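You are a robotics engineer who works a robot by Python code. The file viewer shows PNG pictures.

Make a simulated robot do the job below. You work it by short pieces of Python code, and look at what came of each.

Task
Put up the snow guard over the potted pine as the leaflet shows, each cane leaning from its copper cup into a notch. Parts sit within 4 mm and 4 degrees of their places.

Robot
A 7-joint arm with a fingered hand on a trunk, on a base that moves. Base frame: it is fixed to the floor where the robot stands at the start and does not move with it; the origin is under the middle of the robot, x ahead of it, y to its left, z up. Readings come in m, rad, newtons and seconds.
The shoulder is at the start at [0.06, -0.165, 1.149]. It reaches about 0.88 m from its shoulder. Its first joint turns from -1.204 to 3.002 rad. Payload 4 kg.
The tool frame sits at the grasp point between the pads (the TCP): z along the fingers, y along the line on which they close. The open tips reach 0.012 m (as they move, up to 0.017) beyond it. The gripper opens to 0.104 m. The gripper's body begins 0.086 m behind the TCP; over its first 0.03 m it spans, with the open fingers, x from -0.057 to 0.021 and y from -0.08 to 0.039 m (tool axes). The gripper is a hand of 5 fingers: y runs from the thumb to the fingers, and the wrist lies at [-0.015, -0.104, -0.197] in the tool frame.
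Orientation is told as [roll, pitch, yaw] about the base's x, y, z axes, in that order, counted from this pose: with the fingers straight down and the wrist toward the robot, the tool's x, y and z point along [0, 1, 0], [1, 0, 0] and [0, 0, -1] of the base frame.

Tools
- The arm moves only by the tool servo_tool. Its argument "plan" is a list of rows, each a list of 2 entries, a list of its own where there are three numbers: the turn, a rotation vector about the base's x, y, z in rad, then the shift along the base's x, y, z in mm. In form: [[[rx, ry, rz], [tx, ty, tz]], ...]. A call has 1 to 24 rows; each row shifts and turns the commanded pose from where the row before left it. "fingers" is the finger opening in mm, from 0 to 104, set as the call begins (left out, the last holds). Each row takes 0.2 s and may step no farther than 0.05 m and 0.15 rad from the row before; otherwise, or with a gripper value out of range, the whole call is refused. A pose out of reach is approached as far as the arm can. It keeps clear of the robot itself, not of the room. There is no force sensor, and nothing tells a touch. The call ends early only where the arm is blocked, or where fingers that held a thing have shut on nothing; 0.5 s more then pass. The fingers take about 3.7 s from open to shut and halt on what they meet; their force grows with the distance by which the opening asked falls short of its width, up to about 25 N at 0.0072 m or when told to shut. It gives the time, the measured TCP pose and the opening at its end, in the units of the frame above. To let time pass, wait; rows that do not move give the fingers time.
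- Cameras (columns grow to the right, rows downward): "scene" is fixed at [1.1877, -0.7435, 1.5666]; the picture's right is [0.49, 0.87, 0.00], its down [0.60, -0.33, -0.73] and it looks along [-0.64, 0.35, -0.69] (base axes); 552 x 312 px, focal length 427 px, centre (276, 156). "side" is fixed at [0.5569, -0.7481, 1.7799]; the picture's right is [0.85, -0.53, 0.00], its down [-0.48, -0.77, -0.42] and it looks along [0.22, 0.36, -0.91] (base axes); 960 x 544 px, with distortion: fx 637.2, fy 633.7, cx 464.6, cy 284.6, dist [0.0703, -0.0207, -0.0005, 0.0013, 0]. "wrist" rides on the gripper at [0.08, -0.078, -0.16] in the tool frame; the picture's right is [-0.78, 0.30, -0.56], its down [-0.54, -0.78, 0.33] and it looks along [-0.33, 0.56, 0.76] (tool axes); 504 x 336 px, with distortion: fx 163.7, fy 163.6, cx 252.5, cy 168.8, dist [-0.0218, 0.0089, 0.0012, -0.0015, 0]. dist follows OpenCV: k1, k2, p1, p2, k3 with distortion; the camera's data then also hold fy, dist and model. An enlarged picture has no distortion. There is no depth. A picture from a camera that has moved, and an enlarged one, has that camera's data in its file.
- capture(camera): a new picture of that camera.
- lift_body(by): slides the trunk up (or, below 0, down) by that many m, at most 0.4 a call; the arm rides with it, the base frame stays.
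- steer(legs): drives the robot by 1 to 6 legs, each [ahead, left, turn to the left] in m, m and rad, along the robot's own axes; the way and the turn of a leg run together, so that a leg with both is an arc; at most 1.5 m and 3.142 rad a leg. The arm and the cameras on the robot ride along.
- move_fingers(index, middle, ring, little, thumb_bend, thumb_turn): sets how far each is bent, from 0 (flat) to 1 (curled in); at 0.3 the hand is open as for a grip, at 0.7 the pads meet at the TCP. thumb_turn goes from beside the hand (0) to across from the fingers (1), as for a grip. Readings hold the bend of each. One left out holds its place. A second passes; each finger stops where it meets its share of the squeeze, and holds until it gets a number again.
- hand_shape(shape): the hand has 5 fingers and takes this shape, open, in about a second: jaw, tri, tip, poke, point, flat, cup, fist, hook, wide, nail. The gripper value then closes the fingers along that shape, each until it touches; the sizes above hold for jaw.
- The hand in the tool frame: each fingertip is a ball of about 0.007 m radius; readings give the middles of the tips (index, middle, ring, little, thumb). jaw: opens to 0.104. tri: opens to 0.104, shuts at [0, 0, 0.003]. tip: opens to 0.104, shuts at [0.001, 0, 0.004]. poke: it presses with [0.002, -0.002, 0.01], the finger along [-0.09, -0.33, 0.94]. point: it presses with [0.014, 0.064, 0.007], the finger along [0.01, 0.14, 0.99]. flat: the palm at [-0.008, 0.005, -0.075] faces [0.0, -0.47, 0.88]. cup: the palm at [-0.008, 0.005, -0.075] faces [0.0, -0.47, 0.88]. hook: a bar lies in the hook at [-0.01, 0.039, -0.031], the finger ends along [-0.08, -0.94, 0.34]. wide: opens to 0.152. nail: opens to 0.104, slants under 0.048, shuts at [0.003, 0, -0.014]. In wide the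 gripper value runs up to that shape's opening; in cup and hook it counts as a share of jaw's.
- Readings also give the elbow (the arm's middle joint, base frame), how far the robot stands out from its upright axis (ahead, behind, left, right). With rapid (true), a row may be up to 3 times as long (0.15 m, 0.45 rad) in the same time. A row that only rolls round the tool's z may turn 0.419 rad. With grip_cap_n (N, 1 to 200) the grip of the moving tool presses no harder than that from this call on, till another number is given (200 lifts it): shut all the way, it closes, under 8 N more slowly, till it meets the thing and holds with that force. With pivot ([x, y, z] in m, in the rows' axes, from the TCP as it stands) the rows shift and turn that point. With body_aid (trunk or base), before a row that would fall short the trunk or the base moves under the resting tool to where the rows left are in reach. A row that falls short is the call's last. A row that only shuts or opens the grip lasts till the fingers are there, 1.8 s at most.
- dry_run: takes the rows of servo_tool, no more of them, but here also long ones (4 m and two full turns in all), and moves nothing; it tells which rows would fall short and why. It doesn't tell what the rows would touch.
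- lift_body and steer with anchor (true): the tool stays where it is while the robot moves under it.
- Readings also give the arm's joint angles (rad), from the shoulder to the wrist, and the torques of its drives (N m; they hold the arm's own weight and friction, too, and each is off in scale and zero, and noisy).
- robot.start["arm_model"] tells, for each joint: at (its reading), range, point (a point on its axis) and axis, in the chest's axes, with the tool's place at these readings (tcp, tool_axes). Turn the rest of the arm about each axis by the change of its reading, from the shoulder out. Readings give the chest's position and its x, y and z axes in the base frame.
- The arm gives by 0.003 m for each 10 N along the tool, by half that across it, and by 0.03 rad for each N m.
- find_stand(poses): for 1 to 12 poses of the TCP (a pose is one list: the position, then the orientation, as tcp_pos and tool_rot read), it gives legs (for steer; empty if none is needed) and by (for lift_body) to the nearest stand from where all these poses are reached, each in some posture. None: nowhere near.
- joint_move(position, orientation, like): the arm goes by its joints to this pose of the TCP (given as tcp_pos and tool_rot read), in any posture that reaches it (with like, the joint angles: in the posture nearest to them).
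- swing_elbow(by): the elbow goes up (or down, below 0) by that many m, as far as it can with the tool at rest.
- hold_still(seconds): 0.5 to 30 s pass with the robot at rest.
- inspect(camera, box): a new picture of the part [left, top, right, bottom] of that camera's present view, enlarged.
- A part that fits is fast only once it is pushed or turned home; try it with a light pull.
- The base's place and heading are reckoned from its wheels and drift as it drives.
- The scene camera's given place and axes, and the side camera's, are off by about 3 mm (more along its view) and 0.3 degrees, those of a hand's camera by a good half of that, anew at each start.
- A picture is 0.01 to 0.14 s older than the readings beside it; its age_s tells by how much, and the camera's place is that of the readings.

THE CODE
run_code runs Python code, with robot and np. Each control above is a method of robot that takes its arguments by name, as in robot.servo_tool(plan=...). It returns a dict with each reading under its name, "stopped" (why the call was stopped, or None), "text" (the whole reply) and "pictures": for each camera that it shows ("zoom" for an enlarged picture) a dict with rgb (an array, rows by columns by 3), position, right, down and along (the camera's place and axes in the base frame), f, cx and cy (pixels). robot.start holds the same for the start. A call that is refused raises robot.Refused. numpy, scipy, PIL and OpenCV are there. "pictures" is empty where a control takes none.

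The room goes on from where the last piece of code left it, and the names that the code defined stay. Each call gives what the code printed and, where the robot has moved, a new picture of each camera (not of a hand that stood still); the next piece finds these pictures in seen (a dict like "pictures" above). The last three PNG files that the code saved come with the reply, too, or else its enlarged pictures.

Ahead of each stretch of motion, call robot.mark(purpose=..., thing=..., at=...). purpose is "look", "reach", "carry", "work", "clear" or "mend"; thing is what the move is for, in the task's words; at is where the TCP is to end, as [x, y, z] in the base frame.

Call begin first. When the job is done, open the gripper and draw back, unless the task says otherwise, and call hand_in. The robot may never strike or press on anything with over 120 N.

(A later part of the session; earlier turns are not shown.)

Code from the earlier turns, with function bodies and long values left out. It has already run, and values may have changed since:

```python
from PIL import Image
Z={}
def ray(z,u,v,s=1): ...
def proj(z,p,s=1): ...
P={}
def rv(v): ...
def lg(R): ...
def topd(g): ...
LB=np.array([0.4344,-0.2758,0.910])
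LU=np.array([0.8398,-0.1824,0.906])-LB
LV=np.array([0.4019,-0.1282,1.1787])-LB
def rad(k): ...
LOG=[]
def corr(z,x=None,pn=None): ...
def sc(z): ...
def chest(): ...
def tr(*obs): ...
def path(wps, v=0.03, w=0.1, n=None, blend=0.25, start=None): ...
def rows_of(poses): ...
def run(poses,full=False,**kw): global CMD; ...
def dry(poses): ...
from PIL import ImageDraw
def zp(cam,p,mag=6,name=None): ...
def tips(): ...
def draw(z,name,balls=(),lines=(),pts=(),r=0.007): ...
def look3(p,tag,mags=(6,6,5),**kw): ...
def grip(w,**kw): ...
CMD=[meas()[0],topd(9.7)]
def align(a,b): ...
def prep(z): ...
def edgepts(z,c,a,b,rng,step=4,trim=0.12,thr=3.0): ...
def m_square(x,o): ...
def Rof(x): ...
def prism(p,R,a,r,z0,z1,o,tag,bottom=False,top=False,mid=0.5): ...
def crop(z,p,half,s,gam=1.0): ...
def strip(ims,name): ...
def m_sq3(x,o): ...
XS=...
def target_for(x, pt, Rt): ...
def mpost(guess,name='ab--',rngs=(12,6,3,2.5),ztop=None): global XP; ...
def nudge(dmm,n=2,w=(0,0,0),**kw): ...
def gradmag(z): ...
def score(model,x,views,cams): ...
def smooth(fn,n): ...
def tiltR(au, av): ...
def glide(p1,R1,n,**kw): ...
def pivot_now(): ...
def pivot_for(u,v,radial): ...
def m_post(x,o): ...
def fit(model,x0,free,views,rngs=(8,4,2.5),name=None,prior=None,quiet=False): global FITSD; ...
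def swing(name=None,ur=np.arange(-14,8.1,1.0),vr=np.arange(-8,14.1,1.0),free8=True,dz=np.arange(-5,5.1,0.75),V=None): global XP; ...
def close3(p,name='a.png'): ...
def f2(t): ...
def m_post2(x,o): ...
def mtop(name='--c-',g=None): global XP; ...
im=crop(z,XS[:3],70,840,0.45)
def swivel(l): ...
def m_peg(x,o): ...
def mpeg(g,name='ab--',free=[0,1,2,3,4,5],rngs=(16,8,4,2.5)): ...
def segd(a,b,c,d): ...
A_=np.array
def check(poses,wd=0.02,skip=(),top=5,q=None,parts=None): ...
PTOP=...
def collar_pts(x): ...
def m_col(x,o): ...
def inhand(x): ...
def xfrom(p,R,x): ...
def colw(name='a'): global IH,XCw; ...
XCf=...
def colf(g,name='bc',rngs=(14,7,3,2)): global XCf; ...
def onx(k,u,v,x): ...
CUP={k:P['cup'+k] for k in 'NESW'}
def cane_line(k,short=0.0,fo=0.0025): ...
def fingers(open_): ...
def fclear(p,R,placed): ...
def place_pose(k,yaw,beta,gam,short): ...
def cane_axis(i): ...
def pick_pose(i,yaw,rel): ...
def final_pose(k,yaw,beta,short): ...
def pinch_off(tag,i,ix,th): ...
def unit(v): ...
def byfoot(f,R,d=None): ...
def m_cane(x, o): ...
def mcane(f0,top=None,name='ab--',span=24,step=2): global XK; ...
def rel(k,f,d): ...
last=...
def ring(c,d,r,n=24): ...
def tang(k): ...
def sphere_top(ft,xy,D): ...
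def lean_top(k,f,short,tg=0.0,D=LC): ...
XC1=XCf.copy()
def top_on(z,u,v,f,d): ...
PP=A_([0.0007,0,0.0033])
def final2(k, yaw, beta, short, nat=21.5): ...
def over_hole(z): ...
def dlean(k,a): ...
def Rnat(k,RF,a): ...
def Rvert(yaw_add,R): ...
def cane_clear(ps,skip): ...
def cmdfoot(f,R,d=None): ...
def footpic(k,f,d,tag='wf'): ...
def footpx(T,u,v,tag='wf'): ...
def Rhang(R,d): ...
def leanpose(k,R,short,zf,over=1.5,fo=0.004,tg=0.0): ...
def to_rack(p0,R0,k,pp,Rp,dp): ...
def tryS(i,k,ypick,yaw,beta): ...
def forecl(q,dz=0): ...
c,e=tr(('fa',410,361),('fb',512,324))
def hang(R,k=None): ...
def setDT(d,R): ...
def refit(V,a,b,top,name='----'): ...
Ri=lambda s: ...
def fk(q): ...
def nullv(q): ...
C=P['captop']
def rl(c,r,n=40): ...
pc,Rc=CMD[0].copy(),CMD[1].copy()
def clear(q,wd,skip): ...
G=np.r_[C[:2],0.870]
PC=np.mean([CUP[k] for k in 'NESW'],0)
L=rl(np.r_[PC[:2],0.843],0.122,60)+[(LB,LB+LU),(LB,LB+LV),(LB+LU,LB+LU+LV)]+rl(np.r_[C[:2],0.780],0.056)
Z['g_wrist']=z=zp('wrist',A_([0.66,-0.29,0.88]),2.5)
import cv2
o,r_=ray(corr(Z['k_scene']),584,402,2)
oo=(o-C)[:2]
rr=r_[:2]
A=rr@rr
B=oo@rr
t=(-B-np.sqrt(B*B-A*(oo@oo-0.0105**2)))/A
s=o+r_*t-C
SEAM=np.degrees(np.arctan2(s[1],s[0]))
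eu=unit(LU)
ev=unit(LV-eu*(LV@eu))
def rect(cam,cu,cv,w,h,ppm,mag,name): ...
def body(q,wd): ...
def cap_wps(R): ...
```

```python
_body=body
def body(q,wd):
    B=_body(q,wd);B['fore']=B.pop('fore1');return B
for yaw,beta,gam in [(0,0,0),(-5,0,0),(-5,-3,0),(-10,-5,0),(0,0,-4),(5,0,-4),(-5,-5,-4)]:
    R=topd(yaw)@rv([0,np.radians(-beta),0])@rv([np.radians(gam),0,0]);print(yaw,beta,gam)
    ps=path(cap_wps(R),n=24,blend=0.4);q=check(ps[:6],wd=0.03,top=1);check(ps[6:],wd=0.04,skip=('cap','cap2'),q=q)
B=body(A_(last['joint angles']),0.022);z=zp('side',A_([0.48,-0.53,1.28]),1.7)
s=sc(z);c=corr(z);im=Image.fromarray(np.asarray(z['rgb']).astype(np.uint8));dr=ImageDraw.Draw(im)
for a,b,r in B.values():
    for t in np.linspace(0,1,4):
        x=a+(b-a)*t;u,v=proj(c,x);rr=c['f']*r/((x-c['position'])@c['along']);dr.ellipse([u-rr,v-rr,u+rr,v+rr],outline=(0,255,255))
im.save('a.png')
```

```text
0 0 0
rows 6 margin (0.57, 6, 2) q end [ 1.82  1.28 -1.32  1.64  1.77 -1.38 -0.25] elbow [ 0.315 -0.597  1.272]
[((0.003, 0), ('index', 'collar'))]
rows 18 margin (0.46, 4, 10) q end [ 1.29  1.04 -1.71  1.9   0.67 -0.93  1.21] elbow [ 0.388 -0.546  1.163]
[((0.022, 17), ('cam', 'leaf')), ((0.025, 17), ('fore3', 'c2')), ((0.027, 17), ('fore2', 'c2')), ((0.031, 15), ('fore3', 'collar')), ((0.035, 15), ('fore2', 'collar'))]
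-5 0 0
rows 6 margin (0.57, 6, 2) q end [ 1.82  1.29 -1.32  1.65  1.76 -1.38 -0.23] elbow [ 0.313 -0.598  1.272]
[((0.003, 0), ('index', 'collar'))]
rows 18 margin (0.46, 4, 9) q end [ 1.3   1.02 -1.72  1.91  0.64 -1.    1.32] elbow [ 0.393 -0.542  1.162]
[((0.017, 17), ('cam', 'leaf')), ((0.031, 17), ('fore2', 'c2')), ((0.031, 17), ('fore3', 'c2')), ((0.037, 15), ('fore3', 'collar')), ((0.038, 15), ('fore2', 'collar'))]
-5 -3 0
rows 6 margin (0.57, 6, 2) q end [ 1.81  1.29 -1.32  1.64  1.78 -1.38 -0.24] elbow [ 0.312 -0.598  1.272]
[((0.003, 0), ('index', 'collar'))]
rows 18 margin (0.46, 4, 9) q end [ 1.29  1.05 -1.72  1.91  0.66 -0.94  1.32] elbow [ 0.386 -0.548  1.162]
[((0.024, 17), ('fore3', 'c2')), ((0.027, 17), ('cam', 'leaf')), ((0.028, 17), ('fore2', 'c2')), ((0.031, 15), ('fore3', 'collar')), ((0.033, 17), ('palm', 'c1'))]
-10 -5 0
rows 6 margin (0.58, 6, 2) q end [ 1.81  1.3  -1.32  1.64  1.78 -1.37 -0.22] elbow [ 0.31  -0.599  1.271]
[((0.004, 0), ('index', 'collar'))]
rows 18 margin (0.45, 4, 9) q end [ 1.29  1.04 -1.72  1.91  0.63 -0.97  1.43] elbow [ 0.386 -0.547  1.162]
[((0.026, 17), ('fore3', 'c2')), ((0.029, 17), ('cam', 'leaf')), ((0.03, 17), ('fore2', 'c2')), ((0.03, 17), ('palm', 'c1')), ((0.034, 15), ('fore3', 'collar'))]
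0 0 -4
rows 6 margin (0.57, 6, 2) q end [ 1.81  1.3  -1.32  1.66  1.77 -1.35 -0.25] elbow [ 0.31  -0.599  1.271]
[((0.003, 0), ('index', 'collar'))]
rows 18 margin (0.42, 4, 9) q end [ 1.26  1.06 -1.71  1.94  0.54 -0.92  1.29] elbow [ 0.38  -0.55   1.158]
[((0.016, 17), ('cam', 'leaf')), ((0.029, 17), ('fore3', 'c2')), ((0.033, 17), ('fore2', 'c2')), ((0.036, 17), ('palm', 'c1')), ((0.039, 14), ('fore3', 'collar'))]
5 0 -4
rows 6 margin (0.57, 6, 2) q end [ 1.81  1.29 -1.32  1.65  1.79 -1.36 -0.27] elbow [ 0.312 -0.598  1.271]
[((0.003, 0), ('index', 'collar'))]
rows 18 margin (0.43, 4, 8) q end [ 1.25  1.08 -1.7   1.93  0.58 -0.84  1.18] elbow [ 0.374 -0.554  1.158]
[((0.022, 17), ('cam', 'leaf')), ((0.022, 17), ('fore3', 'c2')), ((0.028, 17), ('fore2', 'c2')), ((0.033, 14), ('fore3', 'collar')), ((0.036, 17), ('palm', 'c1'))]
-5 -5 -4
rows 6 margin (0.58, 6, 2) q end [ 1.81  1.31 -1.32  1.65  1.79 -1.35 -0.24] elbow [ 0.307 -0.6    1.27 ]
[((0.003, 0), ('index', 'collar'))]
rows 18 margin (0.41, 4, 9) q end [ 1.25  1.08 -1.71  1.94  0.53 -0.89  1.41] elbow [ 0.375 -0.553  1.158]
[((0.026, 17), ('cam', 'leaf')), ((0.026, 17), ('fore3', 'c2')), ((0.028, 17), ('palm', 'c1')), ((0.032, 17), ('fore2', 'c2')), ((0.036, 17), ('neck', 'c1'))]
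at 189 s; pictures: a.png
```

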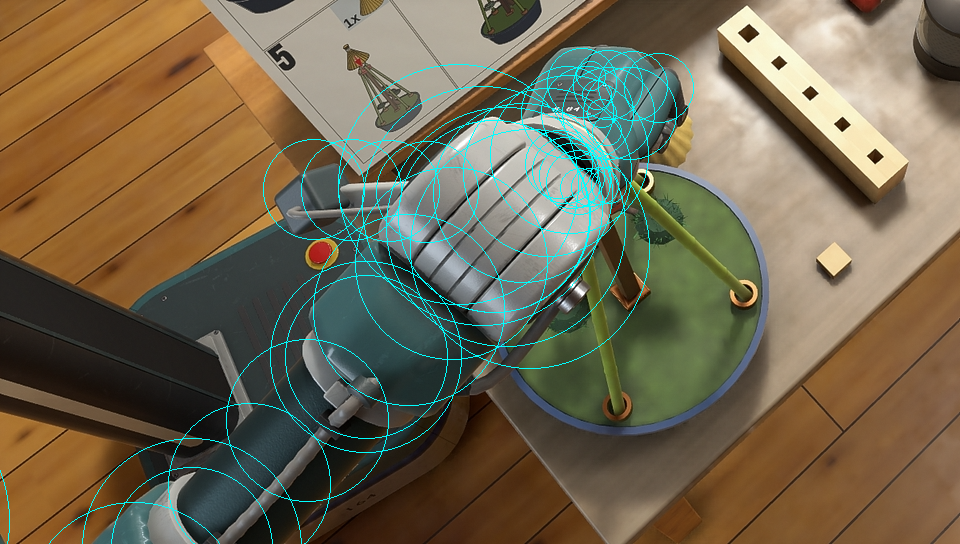

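```python
for r in LOG:
    if r.get('shape')=='tip' and r['grip_width']>0.025: print(r['grip_width'],r['fingertips'],r['bend'])
RC=topd(-6)@rv([0,np.radians(3),0]);pC=G-RC@PP+[0.002,-0.0005,0]
Ri=lambda s:rv(s*lg(RC@Rc.T))@Rc
wps=[(pc+rad('E')*0.006+[0,0,0.04],Rc),(A_([0.65,-0.44,1.22]),Ri(0.3)),(A_([0.66,-0.305,1.17]),Ri(0.9)),(pC+[-0.008,0.004,0.15],RC),(pC+[0,0,0.06],RC),(pC+[0,0,0.032],RC)]
ps=path(wps,n=27,blend=0.4)
print([round(float(fclear(p,R,['N','W','S'])),4) for p,R in ps[:8]])
check(ps[4:],wd=0.04,skip=('cap','cap2'));t=dry(ps[::2]);print(np.array([np.linalg.norm(r[1]) for r in rows_of(ps)]).round(0))
```

```text
0.0989 [[0.0015, 0.0583, 0.0031], [-0.0088, -0.0029, -0.0451], [-0.0248, -0.0071, -0.0552], [-0.0377, -0.0083, -0.0623], [-0.0001, -0.0591, 0.0018]] [0.3, 0.91, 0.95, 0.96, 0.33, 0.98]
0.0974 [[0.0002, 0.0569, 0.0027], [-0.009, -0.0045, -0.0452], [-0.0253, -0.0068, -0.0554], [-0.0357, -0.0076, -0.0623], [-0.0001, -0.059, 0.0014]] [0.31, 0.92, 0.95, 0.96, 0.34, 0.97]
[0.0165, 0.0197, 0.0232, 0.026, 0.0328, 0.0414, 0.0489, 0.0559]
rows 23 margin (0.46, 4, 14) q end [ 1.34  1.07 -1.69  1.94  0.73 -1.    1.29] elbow [ 0.384 -0.55   1.176]
[((0.021, 0), ('thumb', 'post')), ((0.031, 21), ('fore3', 'collar')), ((0.031, 22), ('fore3', 'c2')), ((0.034, 22), ('fore2', 'c2')), ((0.035, 21), ('fore2', 'collar'))]
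14 every row is in reach
[ 8. 15. 22. 16. 15. 15. 14. 15. 17. 17. 17. 17. 17. 19. 22. 23. 23. 23. 23. 23. 23. 23. 23. 23. 23. 15.  8.]
at 189 s; pictures: scene, wrist, side
```

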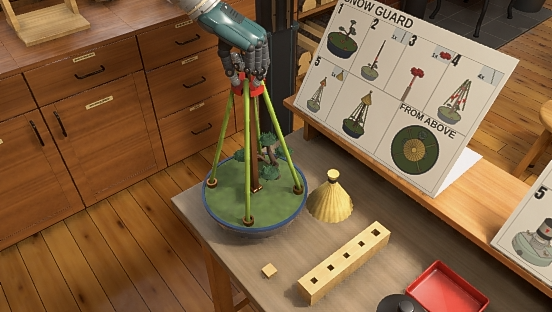

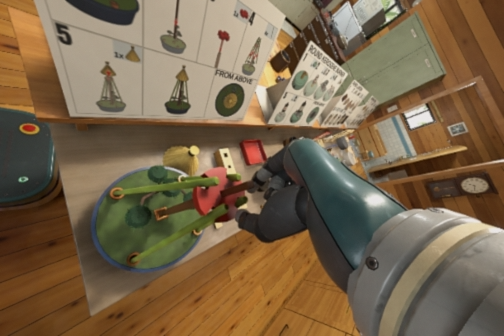

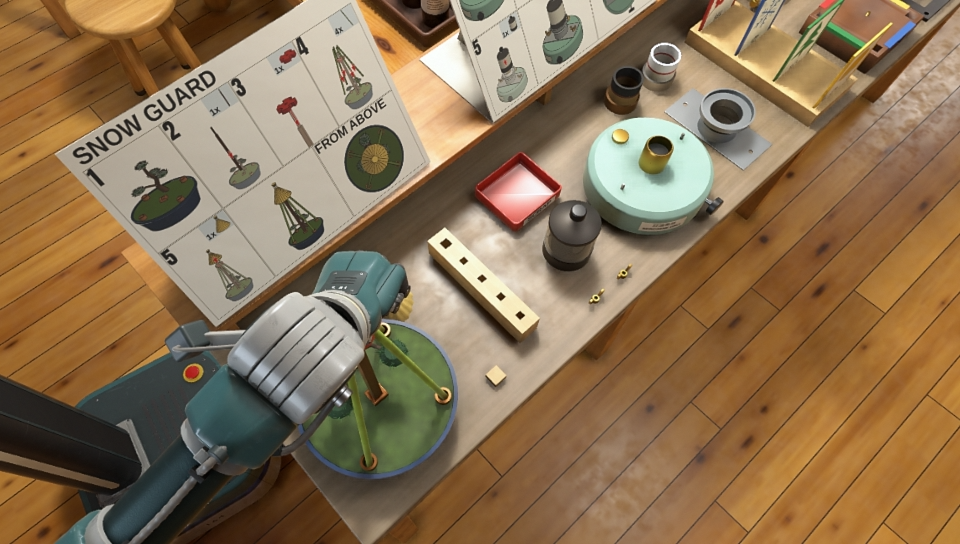

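```python
ps=path(wps[:2]+[(A_([0.66,-0.31,1.18]),Ri(0.9)),(A_([0.66,-0.302,1.12]),RC)],v=0.022,w=0.09,blend=0.4)
check(ps[3:],wd=0.03,skip=('cap','cap2'))
robot.mark(purpose='reach',thing='straw cap',at=list(map(float,pC)))
run(ps,1)
V2=colf(XC1,name='ab');COLC=XCf[:3].copy()
z=zp('wrist',A_([0.583,-0.461,1.0]),1.2);draw(z,'c.png')
```

```text
rows 14 margin (0.49, 4, 13) q end [ 1.74  1.1  -1.49  2.02  1.2  -1.37  1.07] elbow [ 0.379 -0.555  1.265]
[((0.019, 0), ('thumb', 'post')), ((0.032, 0), ('thumb', 'c3')), ((0.036, 0), ('thumb', 'collar')), ((0.04, 0), ('index', 'post')), ((0.047, 0), ('thumb', 'c1'))]
stopped None t 192.9 tcp [0.6576, -0.3003, 1.1222] rot [0.05, -0.004, -0.099] w 0.023
  q [1.772, 1.094, -1.522, 2.037, 1.211, -1.37, 1.084] tau [11.62, 0.67, 6.21, -0.84, -0.68, 0.47, 0.06] elb [0.3517, -0.557, 1.2642]
  tips [[0.0005, 0.0177, 0.0044], [-0.0088, -0.003, -0.0482], [-0.0253, -0.0066, -0.0557], [-0.0369, -0.0072, -0.0614], [0.0002, -0.0182, 0.0032]] bend [0.61, 0.93, 0.95, 0.96, 0.61, 1.0] base [0.1196, -0.0983, -0.002] chest [0.123, -0.1033, 1.2293] [[1.0, -0.0018, -0.0023], [0.0018, 1.0, 0.0032], [0.0022, -0.0032, 1.0]]
  rows 17 err mm [-2.4  1.7  2.2] mrad [-2.8 -3.7  5.7]
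  fit n 451 med 0.29 inl 0.76
off peg top [  0.63  -3.3  -49.03] [ 0.54  0.18 10.21]
at 193 s; pictures: scene, wrist, side, a.png, b.png, c.png
```

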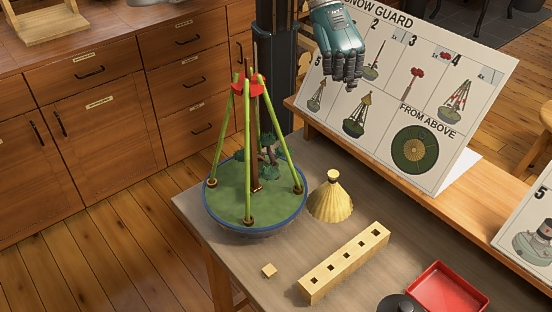

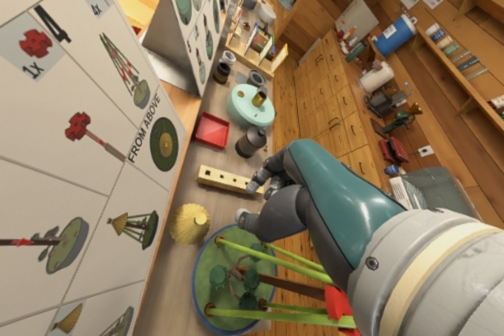

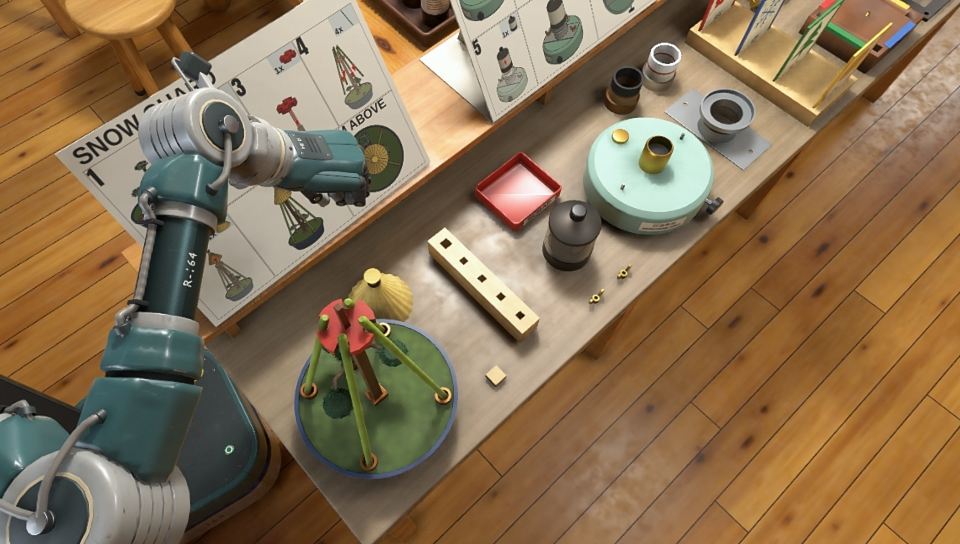

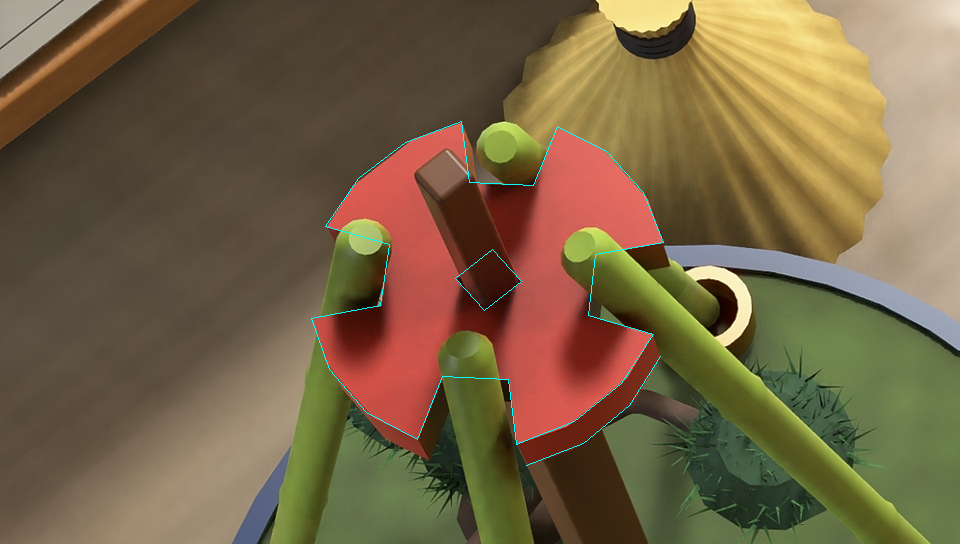

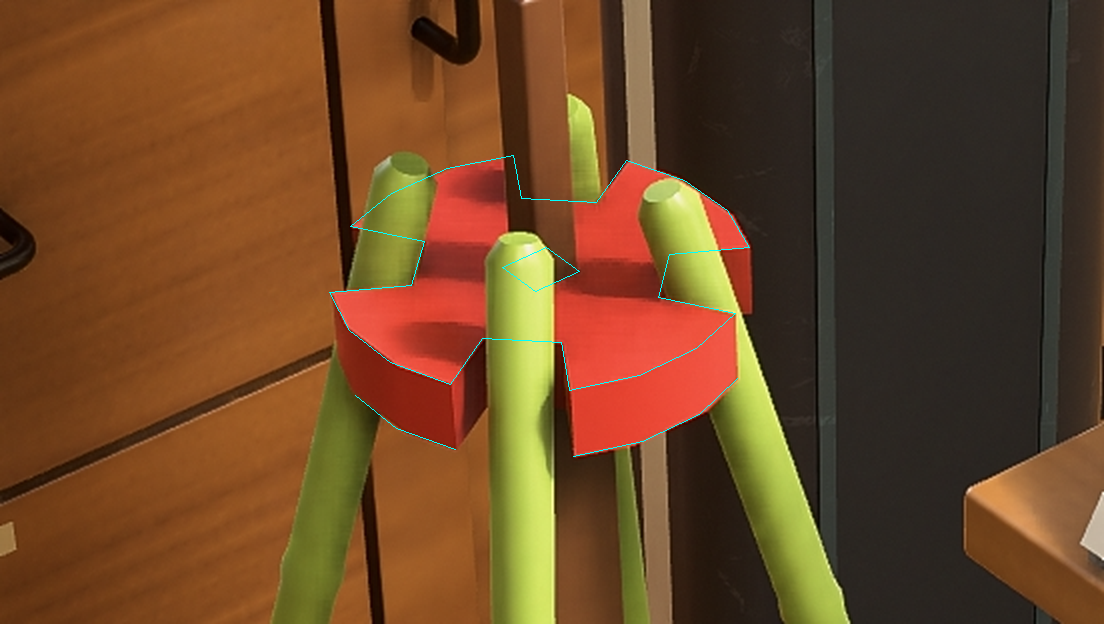

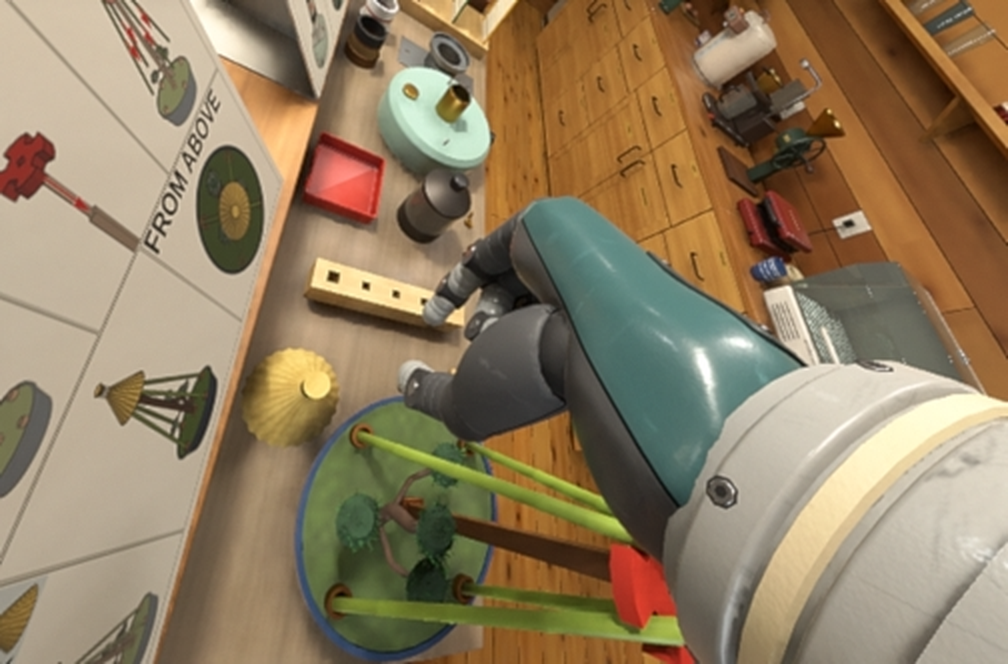

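```python
for cam,m,n in (('side',8,'a'),('scene',8,'b')):
    Z['pg_'+cam]=z=zp(cam,PTOP+[0.0007,-0.003,0],m);draw(z,'pg'+n+'.png',pts=[PTOP+[0.0007,-0.0035,0]])
ps=path([(pC+[-0.008,0.004,0.15],RC),(pC+[0,0,0.06],RC),(pC+[0,0,0.03],RC)],v=0.022,blend=0.4)
check(ps,wd=0.04,skip=('cap','cap2'))
robot.mark(purpose='reach',thing='straw cap',at=list(map(float,pC)))
run(ps,1,fingers=40)
print(clear(A_(last['joint angles']),0.04,('cap','cap2'))[:5])
look3(C+[0,0,0.005],'k1',mags=(7,7,4),balls=tips()[[0,4]],pts=[C])
```

```text
rows 12 margin (0.46, 4, 3) q end [ 1.37  1.06 -1.73  1.94  0.72 -0.98  1.31] elbow [ 0.386 -0.549  1.18 ]
[((0.031, 10), ('fore3', 'collar')), ((0.031, 11), ('fore3', 'c2')), ((0.034, 11), ('fore2', 'c2')), ((0.035, 10), ('fore2', 'collar')), ((0.041, 11), ('cam', 'leaf'))]
stopped None t 195.5 tcp [0.6674, -0.3074, 0.9018] rot [0.05, -0.002, -0.099] w 0.0406
  q [1.349, 1.063, -1.702, 1.958, 0.71, -1.005, 1.307] tau [12.01, 4.02, 6.13, 1.28, -0.65, 0.5, 0.08] elb [0.3573, -0.5523, 1.1876]
  tips [[0.001, 0.0265, 0.0041], [-0.0094, -0.0027, -0.047], [-0.0253, -0.0066, -0.0557], [-0.0369, -0.0072, -0.0614], [0.0005, -0.0279, 0.0025]] bend [0.54, 0.93, 0.95, 0.96, 0.55, 1.0] base [0.1196, -0.0983, -0.002] chest [0.1232, -0.1033, 1.2295] [[1.0, -0.0018, -0.0024], [0.0018, 1.0, 0.0032], [0.0023, -0.0032, 1.0]]
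  rows 12 err mm [-1.4 -1.1 -1.5] mrad [-2.6 -1.7  5.7]
[(0.035, 'fore3', 'c2'), (0.035, 'fore3', 'collar'), (0.037, 'cam', 'leaf'), (0.037, 'fore2', 'c2'), (0.038, 'fore2', 'collar')]
at 196 s; pictures: scene, wrist, side, a.png, b.png, c.png
```

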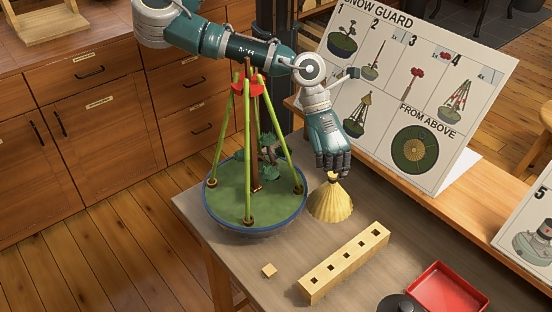

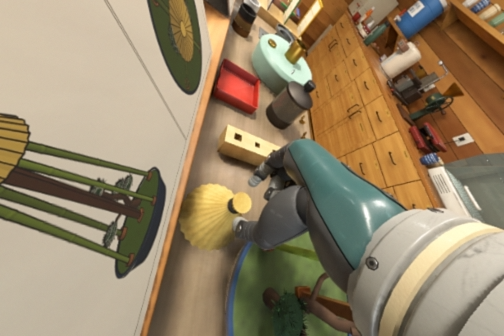

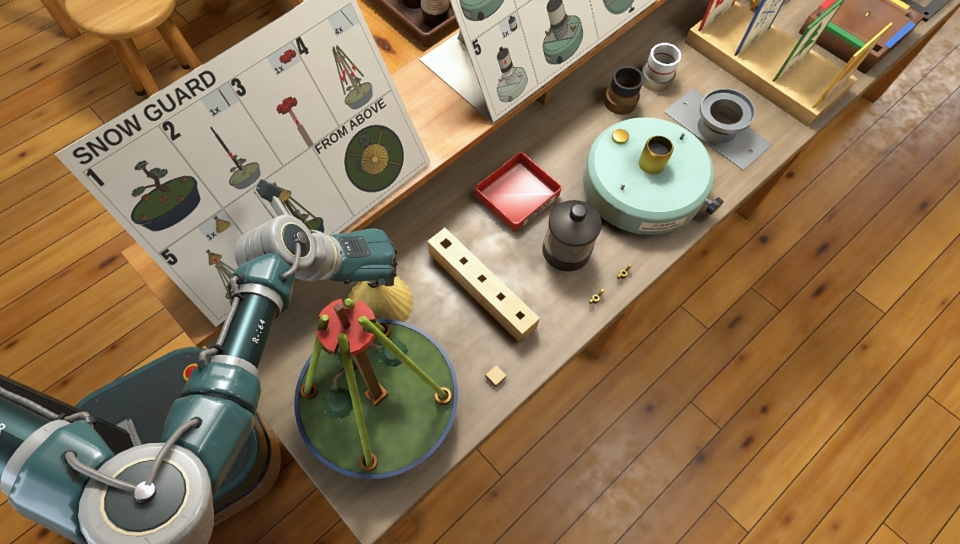

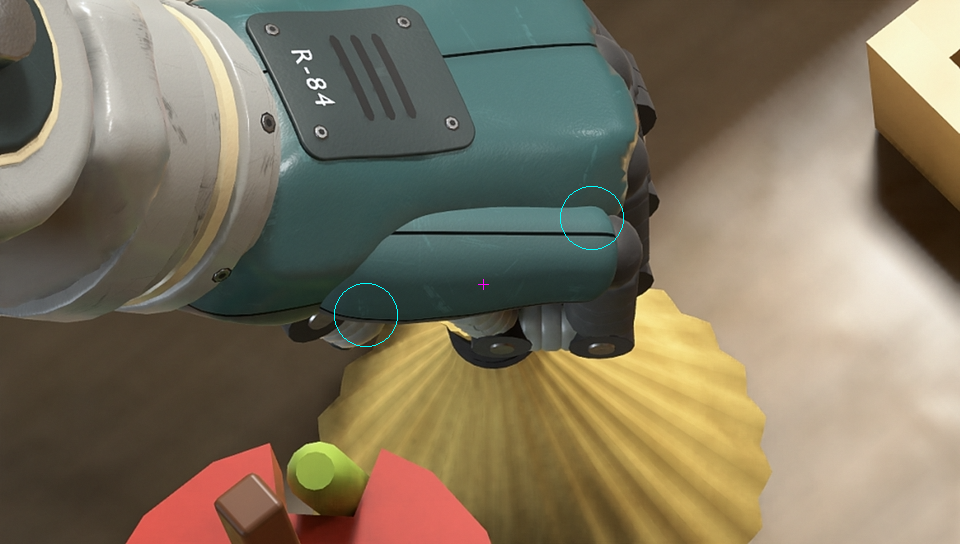

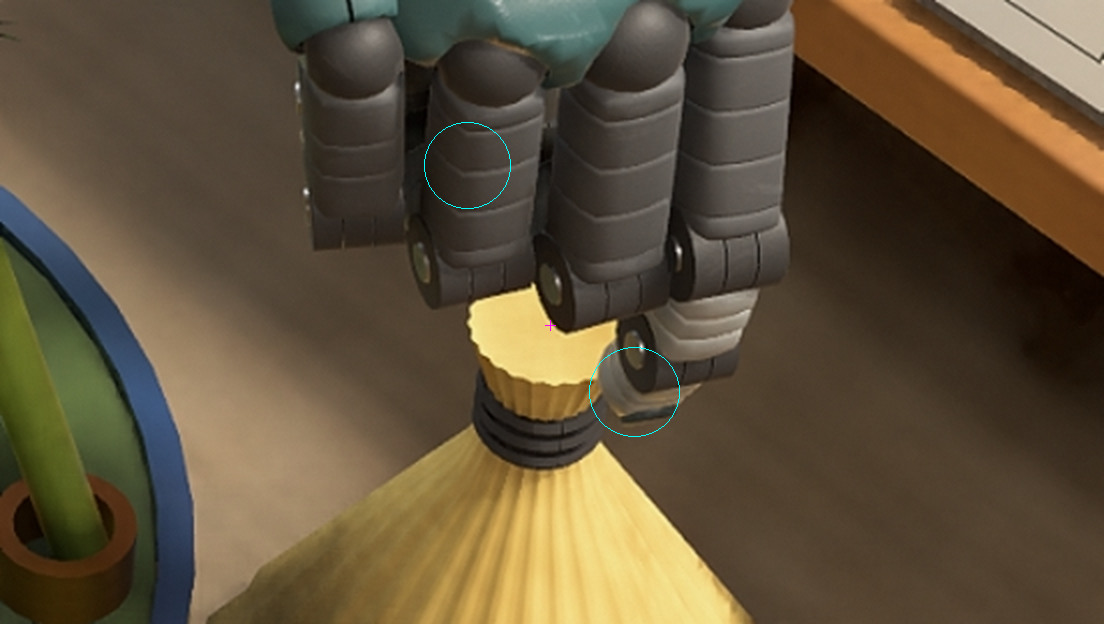

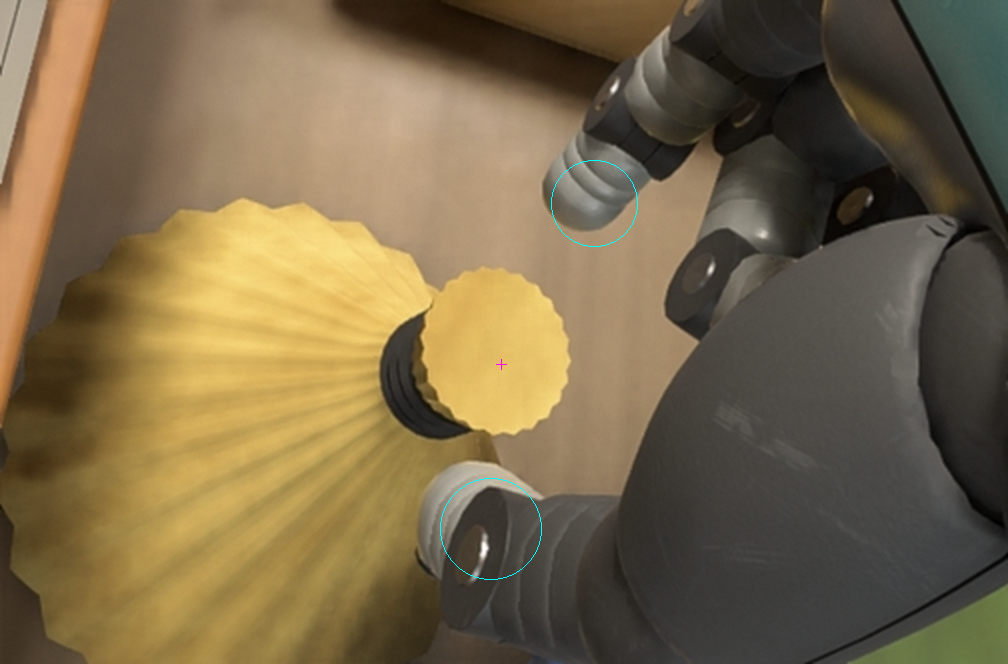

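```python
print(tr(('k1_scene',642,378),('k1_wrist',584+5,188+13)),tips()[0])
p1=pC+[0,0.0005,0]
glide(p1,RC,5)
print(clear(A_(last['joint angles']),0.04,('cap','cap2'))[:5])
look3(C-[0,0,0.012],'k2',mags=(7,7,5),balls=tips()[[0,4]],pts=[C])
```

```text
(array([ 0.693 , -0.307 ,  0.8993]), np.float64(0.03)) [ 0.6939 -0.3088  0.8978]
stopped None t 196.9 tcp [0.6669, -0.3059, 0.873] rot [0.05, -0.004, -0.099] w 0.0406
  q [1.311, 1.04, -1.742, 1.92, 0.641, -0.956, 1.358] tau [12.04, 4.87, 6.03, 2.03, -0.66, 0.39, 0.08] elb [0.3623, -0.5478, 1.1742]
  rows 5 err mm [-1.9 -0.1 -0.3] mrad [-2.8 -3.7  5.7]
[(0.023, 'cam', 'leaf'), (0.029, 'fore3', 'c2'), (0.032, 'fore2', 'c2'), (0.036, 'palm', 'c1'), (0.04, 'fore2', 'collar')]
at 197 s; pictures: scene, wrist, side, a.png, b.png, c.png
```

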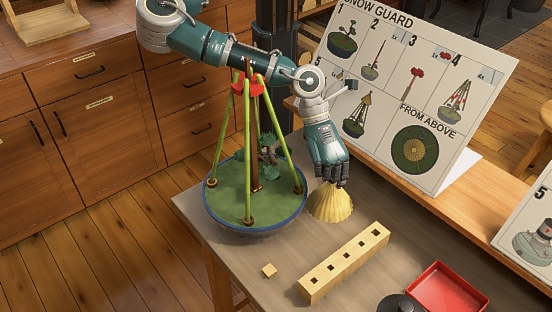

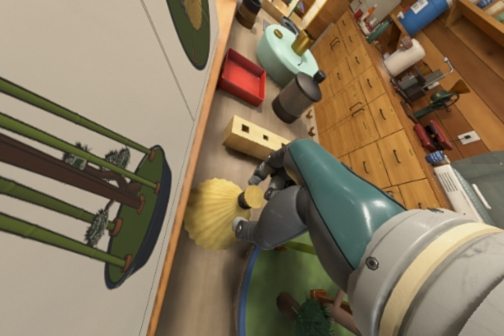

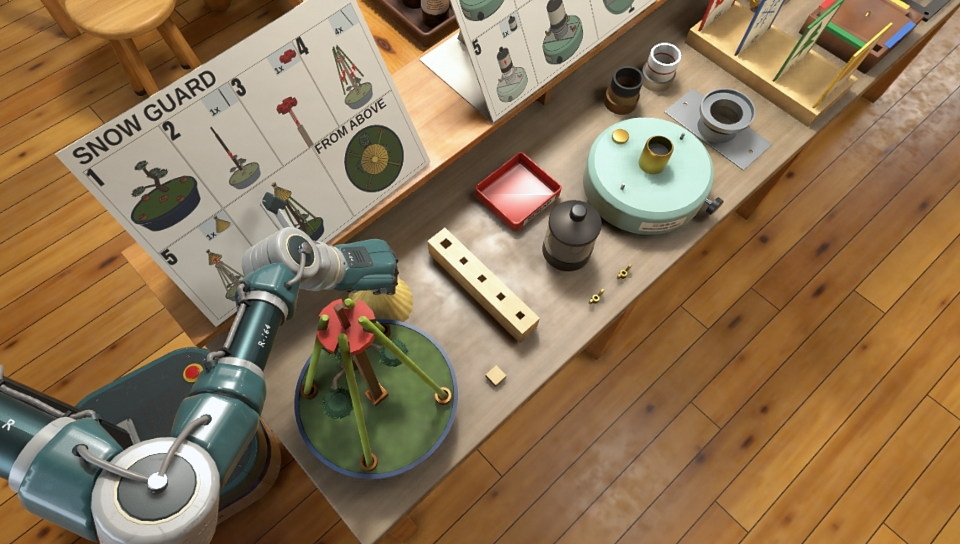

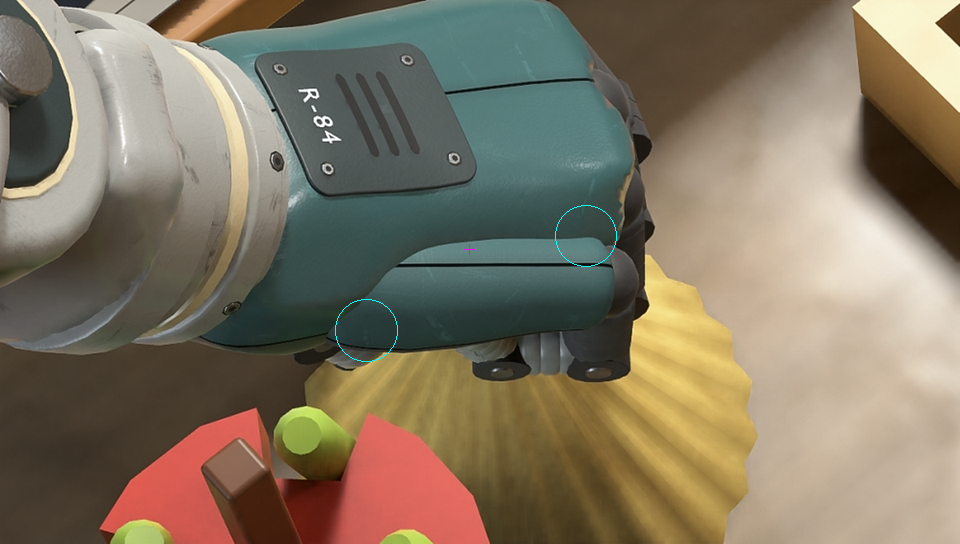

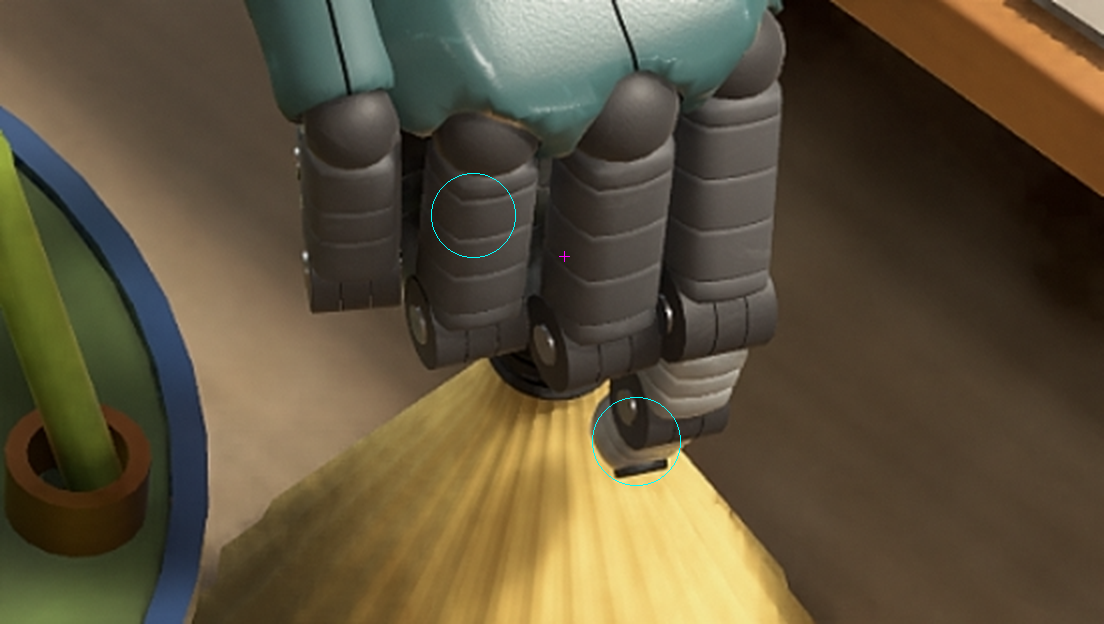

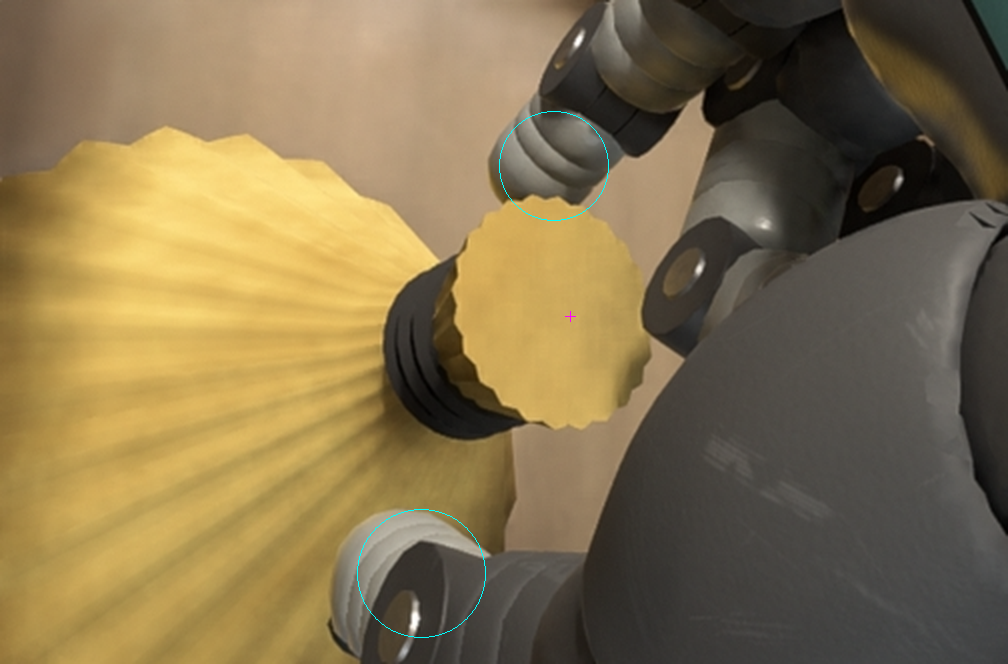

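```python
grip(0,grip_cap_n=5)
look3(C-[0,0,0.012],'k3',mags=(0,5,5),balls=tips()[[0,4]],pts=[C],lines=rl(np.r_[C[:2],0.780],0.056))
```

```text
stopped None t 198.8 tcp [0.6668, -0.3057, 0.8734] rot [0.05, -0.004, -0.099] w 0.0148
  q [1.311, 1.04, -1.742, 1.922, 0.641, -0.958, 1.36] tau [12.25, 4.61, 5.82, 1.63, -0.51, 0.39, 0.01] elb [0.3623, -0.5478, 1.1742]
  tips [[-0.0003, 0.0136, 0.0038], [-0.0091, -0.0028, -0.0515], [-0.025, -0.0076, -0.06], [-0.0361, -0.008, -0.0661], [-0.0001, -0.0172, 0.0032]] bend [0.64, 0.96, 0.98, 1.0, 0.63, 1.0] base [0.1196, -0.0983, -0.002] chest [0.1231, -0.1032, 1.2295] [[1.0, -0.0018, -0.0023], [0.0018, 1.0, 0.0031], [0.0023, -0.0031, 1.0]]
  rows 1 err mm [-2.   0.1  0.1] mrad [-2.8 -3.7  5.7]
at 199 s; pictures: scene, wrist, side, b.png, c.png
```

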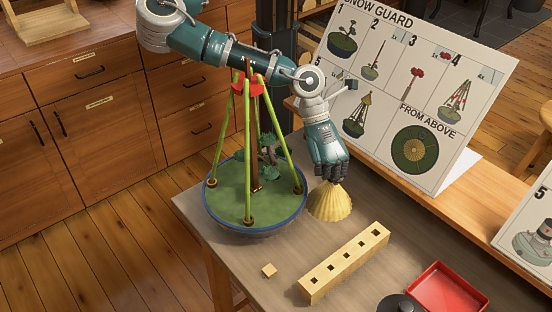

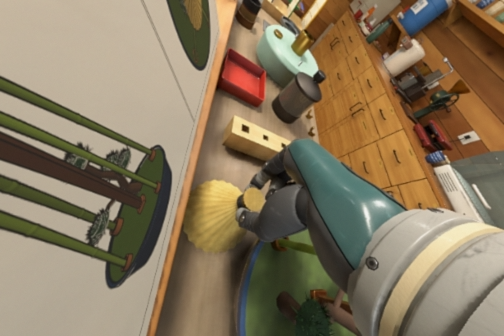

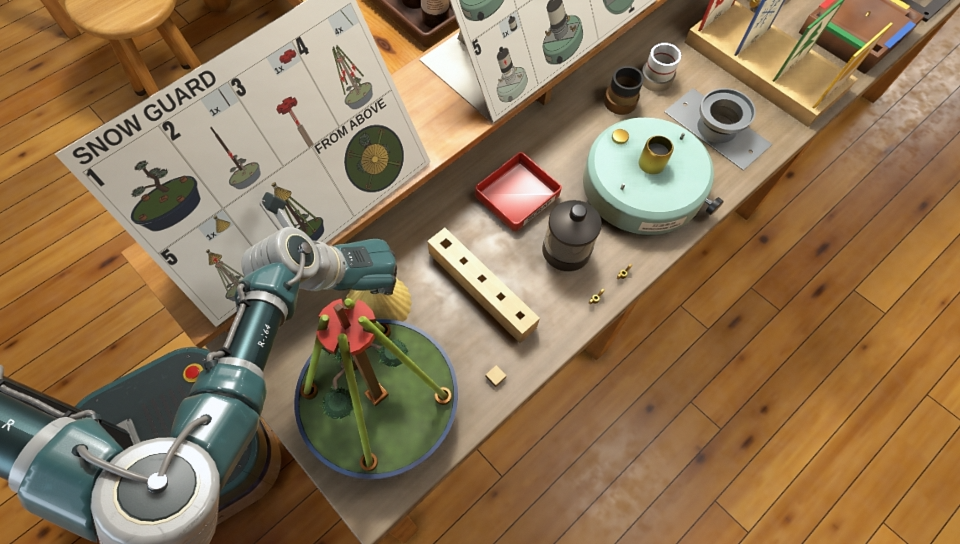

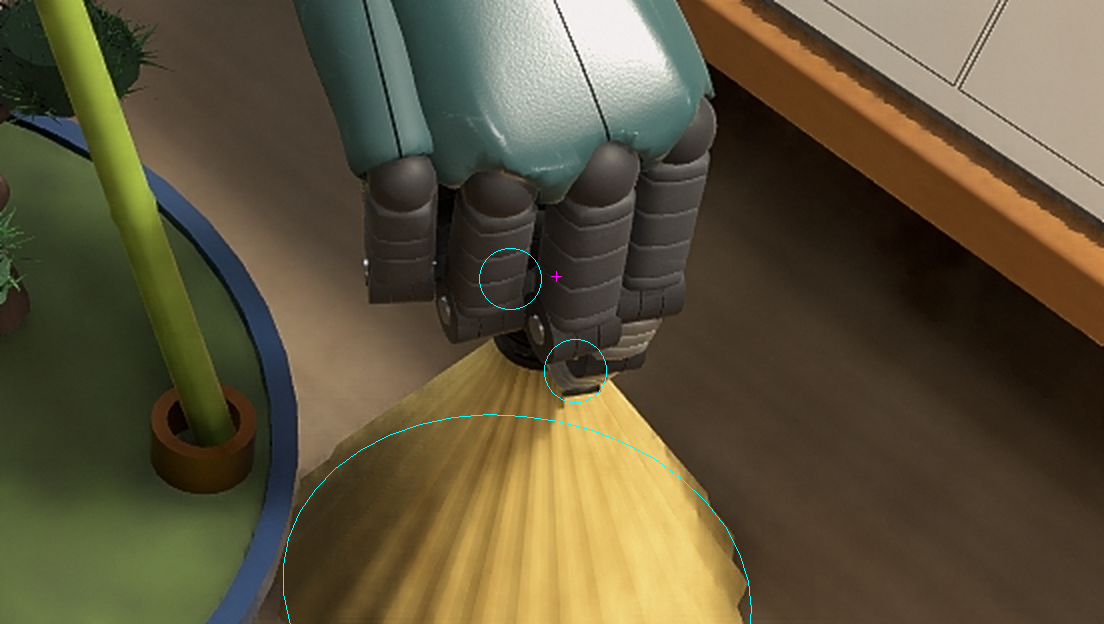

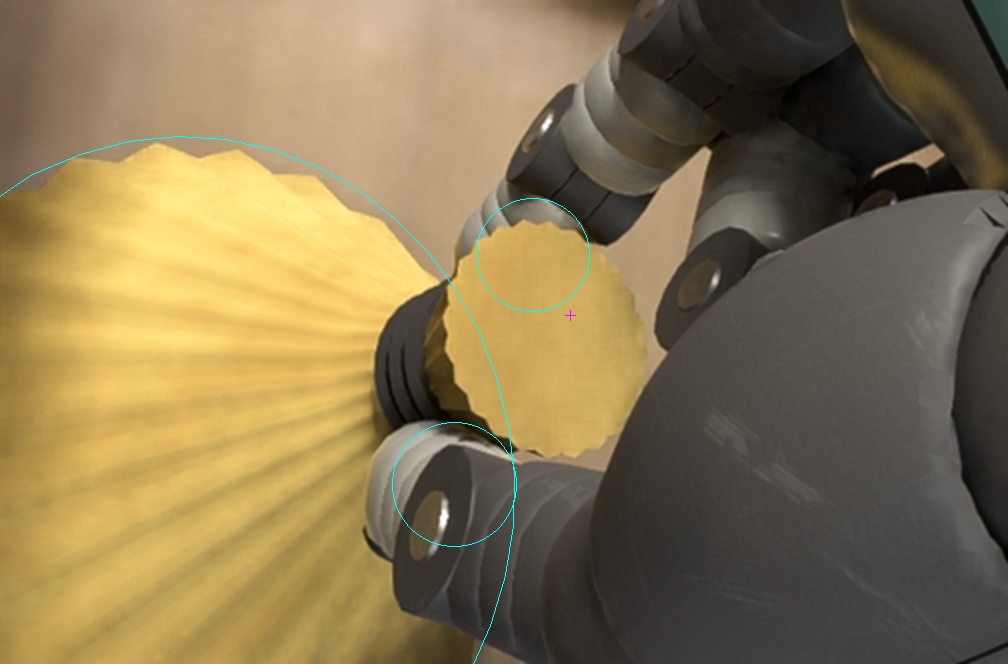

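```python
pG=CMD[0].copy()
robot.mark(purpose='carry',thing='straw cap',at=[0.586,-0.462,1.204])
run(path([(pG+[0.001,0.0005,0.008],RC),(pG+[0.008,0.006,0.027],RC)],n=5),1)
Cn=C+[0.005,0.006,0.027]
for cam,m,n in (('side',5,'a'),('scene',4,'b'),('wrist',3,'c')):
    Z['k4_'+cam]=z=zp(cam,Cn-[0,0,0.06],m);draw(z,n+'.png',lines=rl(Cn-[0,0,0.1067],0.056),pts=[Cn])
```

```text
stopped None t 200.2 tcp [0.6767, -0.3004, 0.9003] rot [0.05, -0.004, -0.099] w 0.0149
  q [1.358, 1.031, -1.712, 1.93, 0.71, -1.004, 1.316] tau [13.16, 3.87, 6.28, 1.12, -0.55, 0.42, -0.01] elb [0.3672, -0.5417, 1.1831]
  tips [[-0.0003, 0.0136, 0.0038], [-0.0089, -0.0032, -0.0566], [-0.0254, -0.0066, -0.063], [-0.0366, -0.006, -0.0692], [-0.0001, -0.0172, 0.0032]] bend [0.64, 1.0, 1.0, 1.0, 0.63, 1.0] base [0.1196, -0.0983, -0.002] chest [0.1231, -0.1032, 1.2295] [[1.0, -0.0018, -0.0023], [0.0018, 1.0, 0.0031], [0.0023, -0.0031, 1.0]]
  rows 5 err mm [-0.1 -0.6  0. ] mrad [-2.8 -3.7  5.7]
at 200 s; pictures: scene, wrist, side, a.png, b.png, c.png
```

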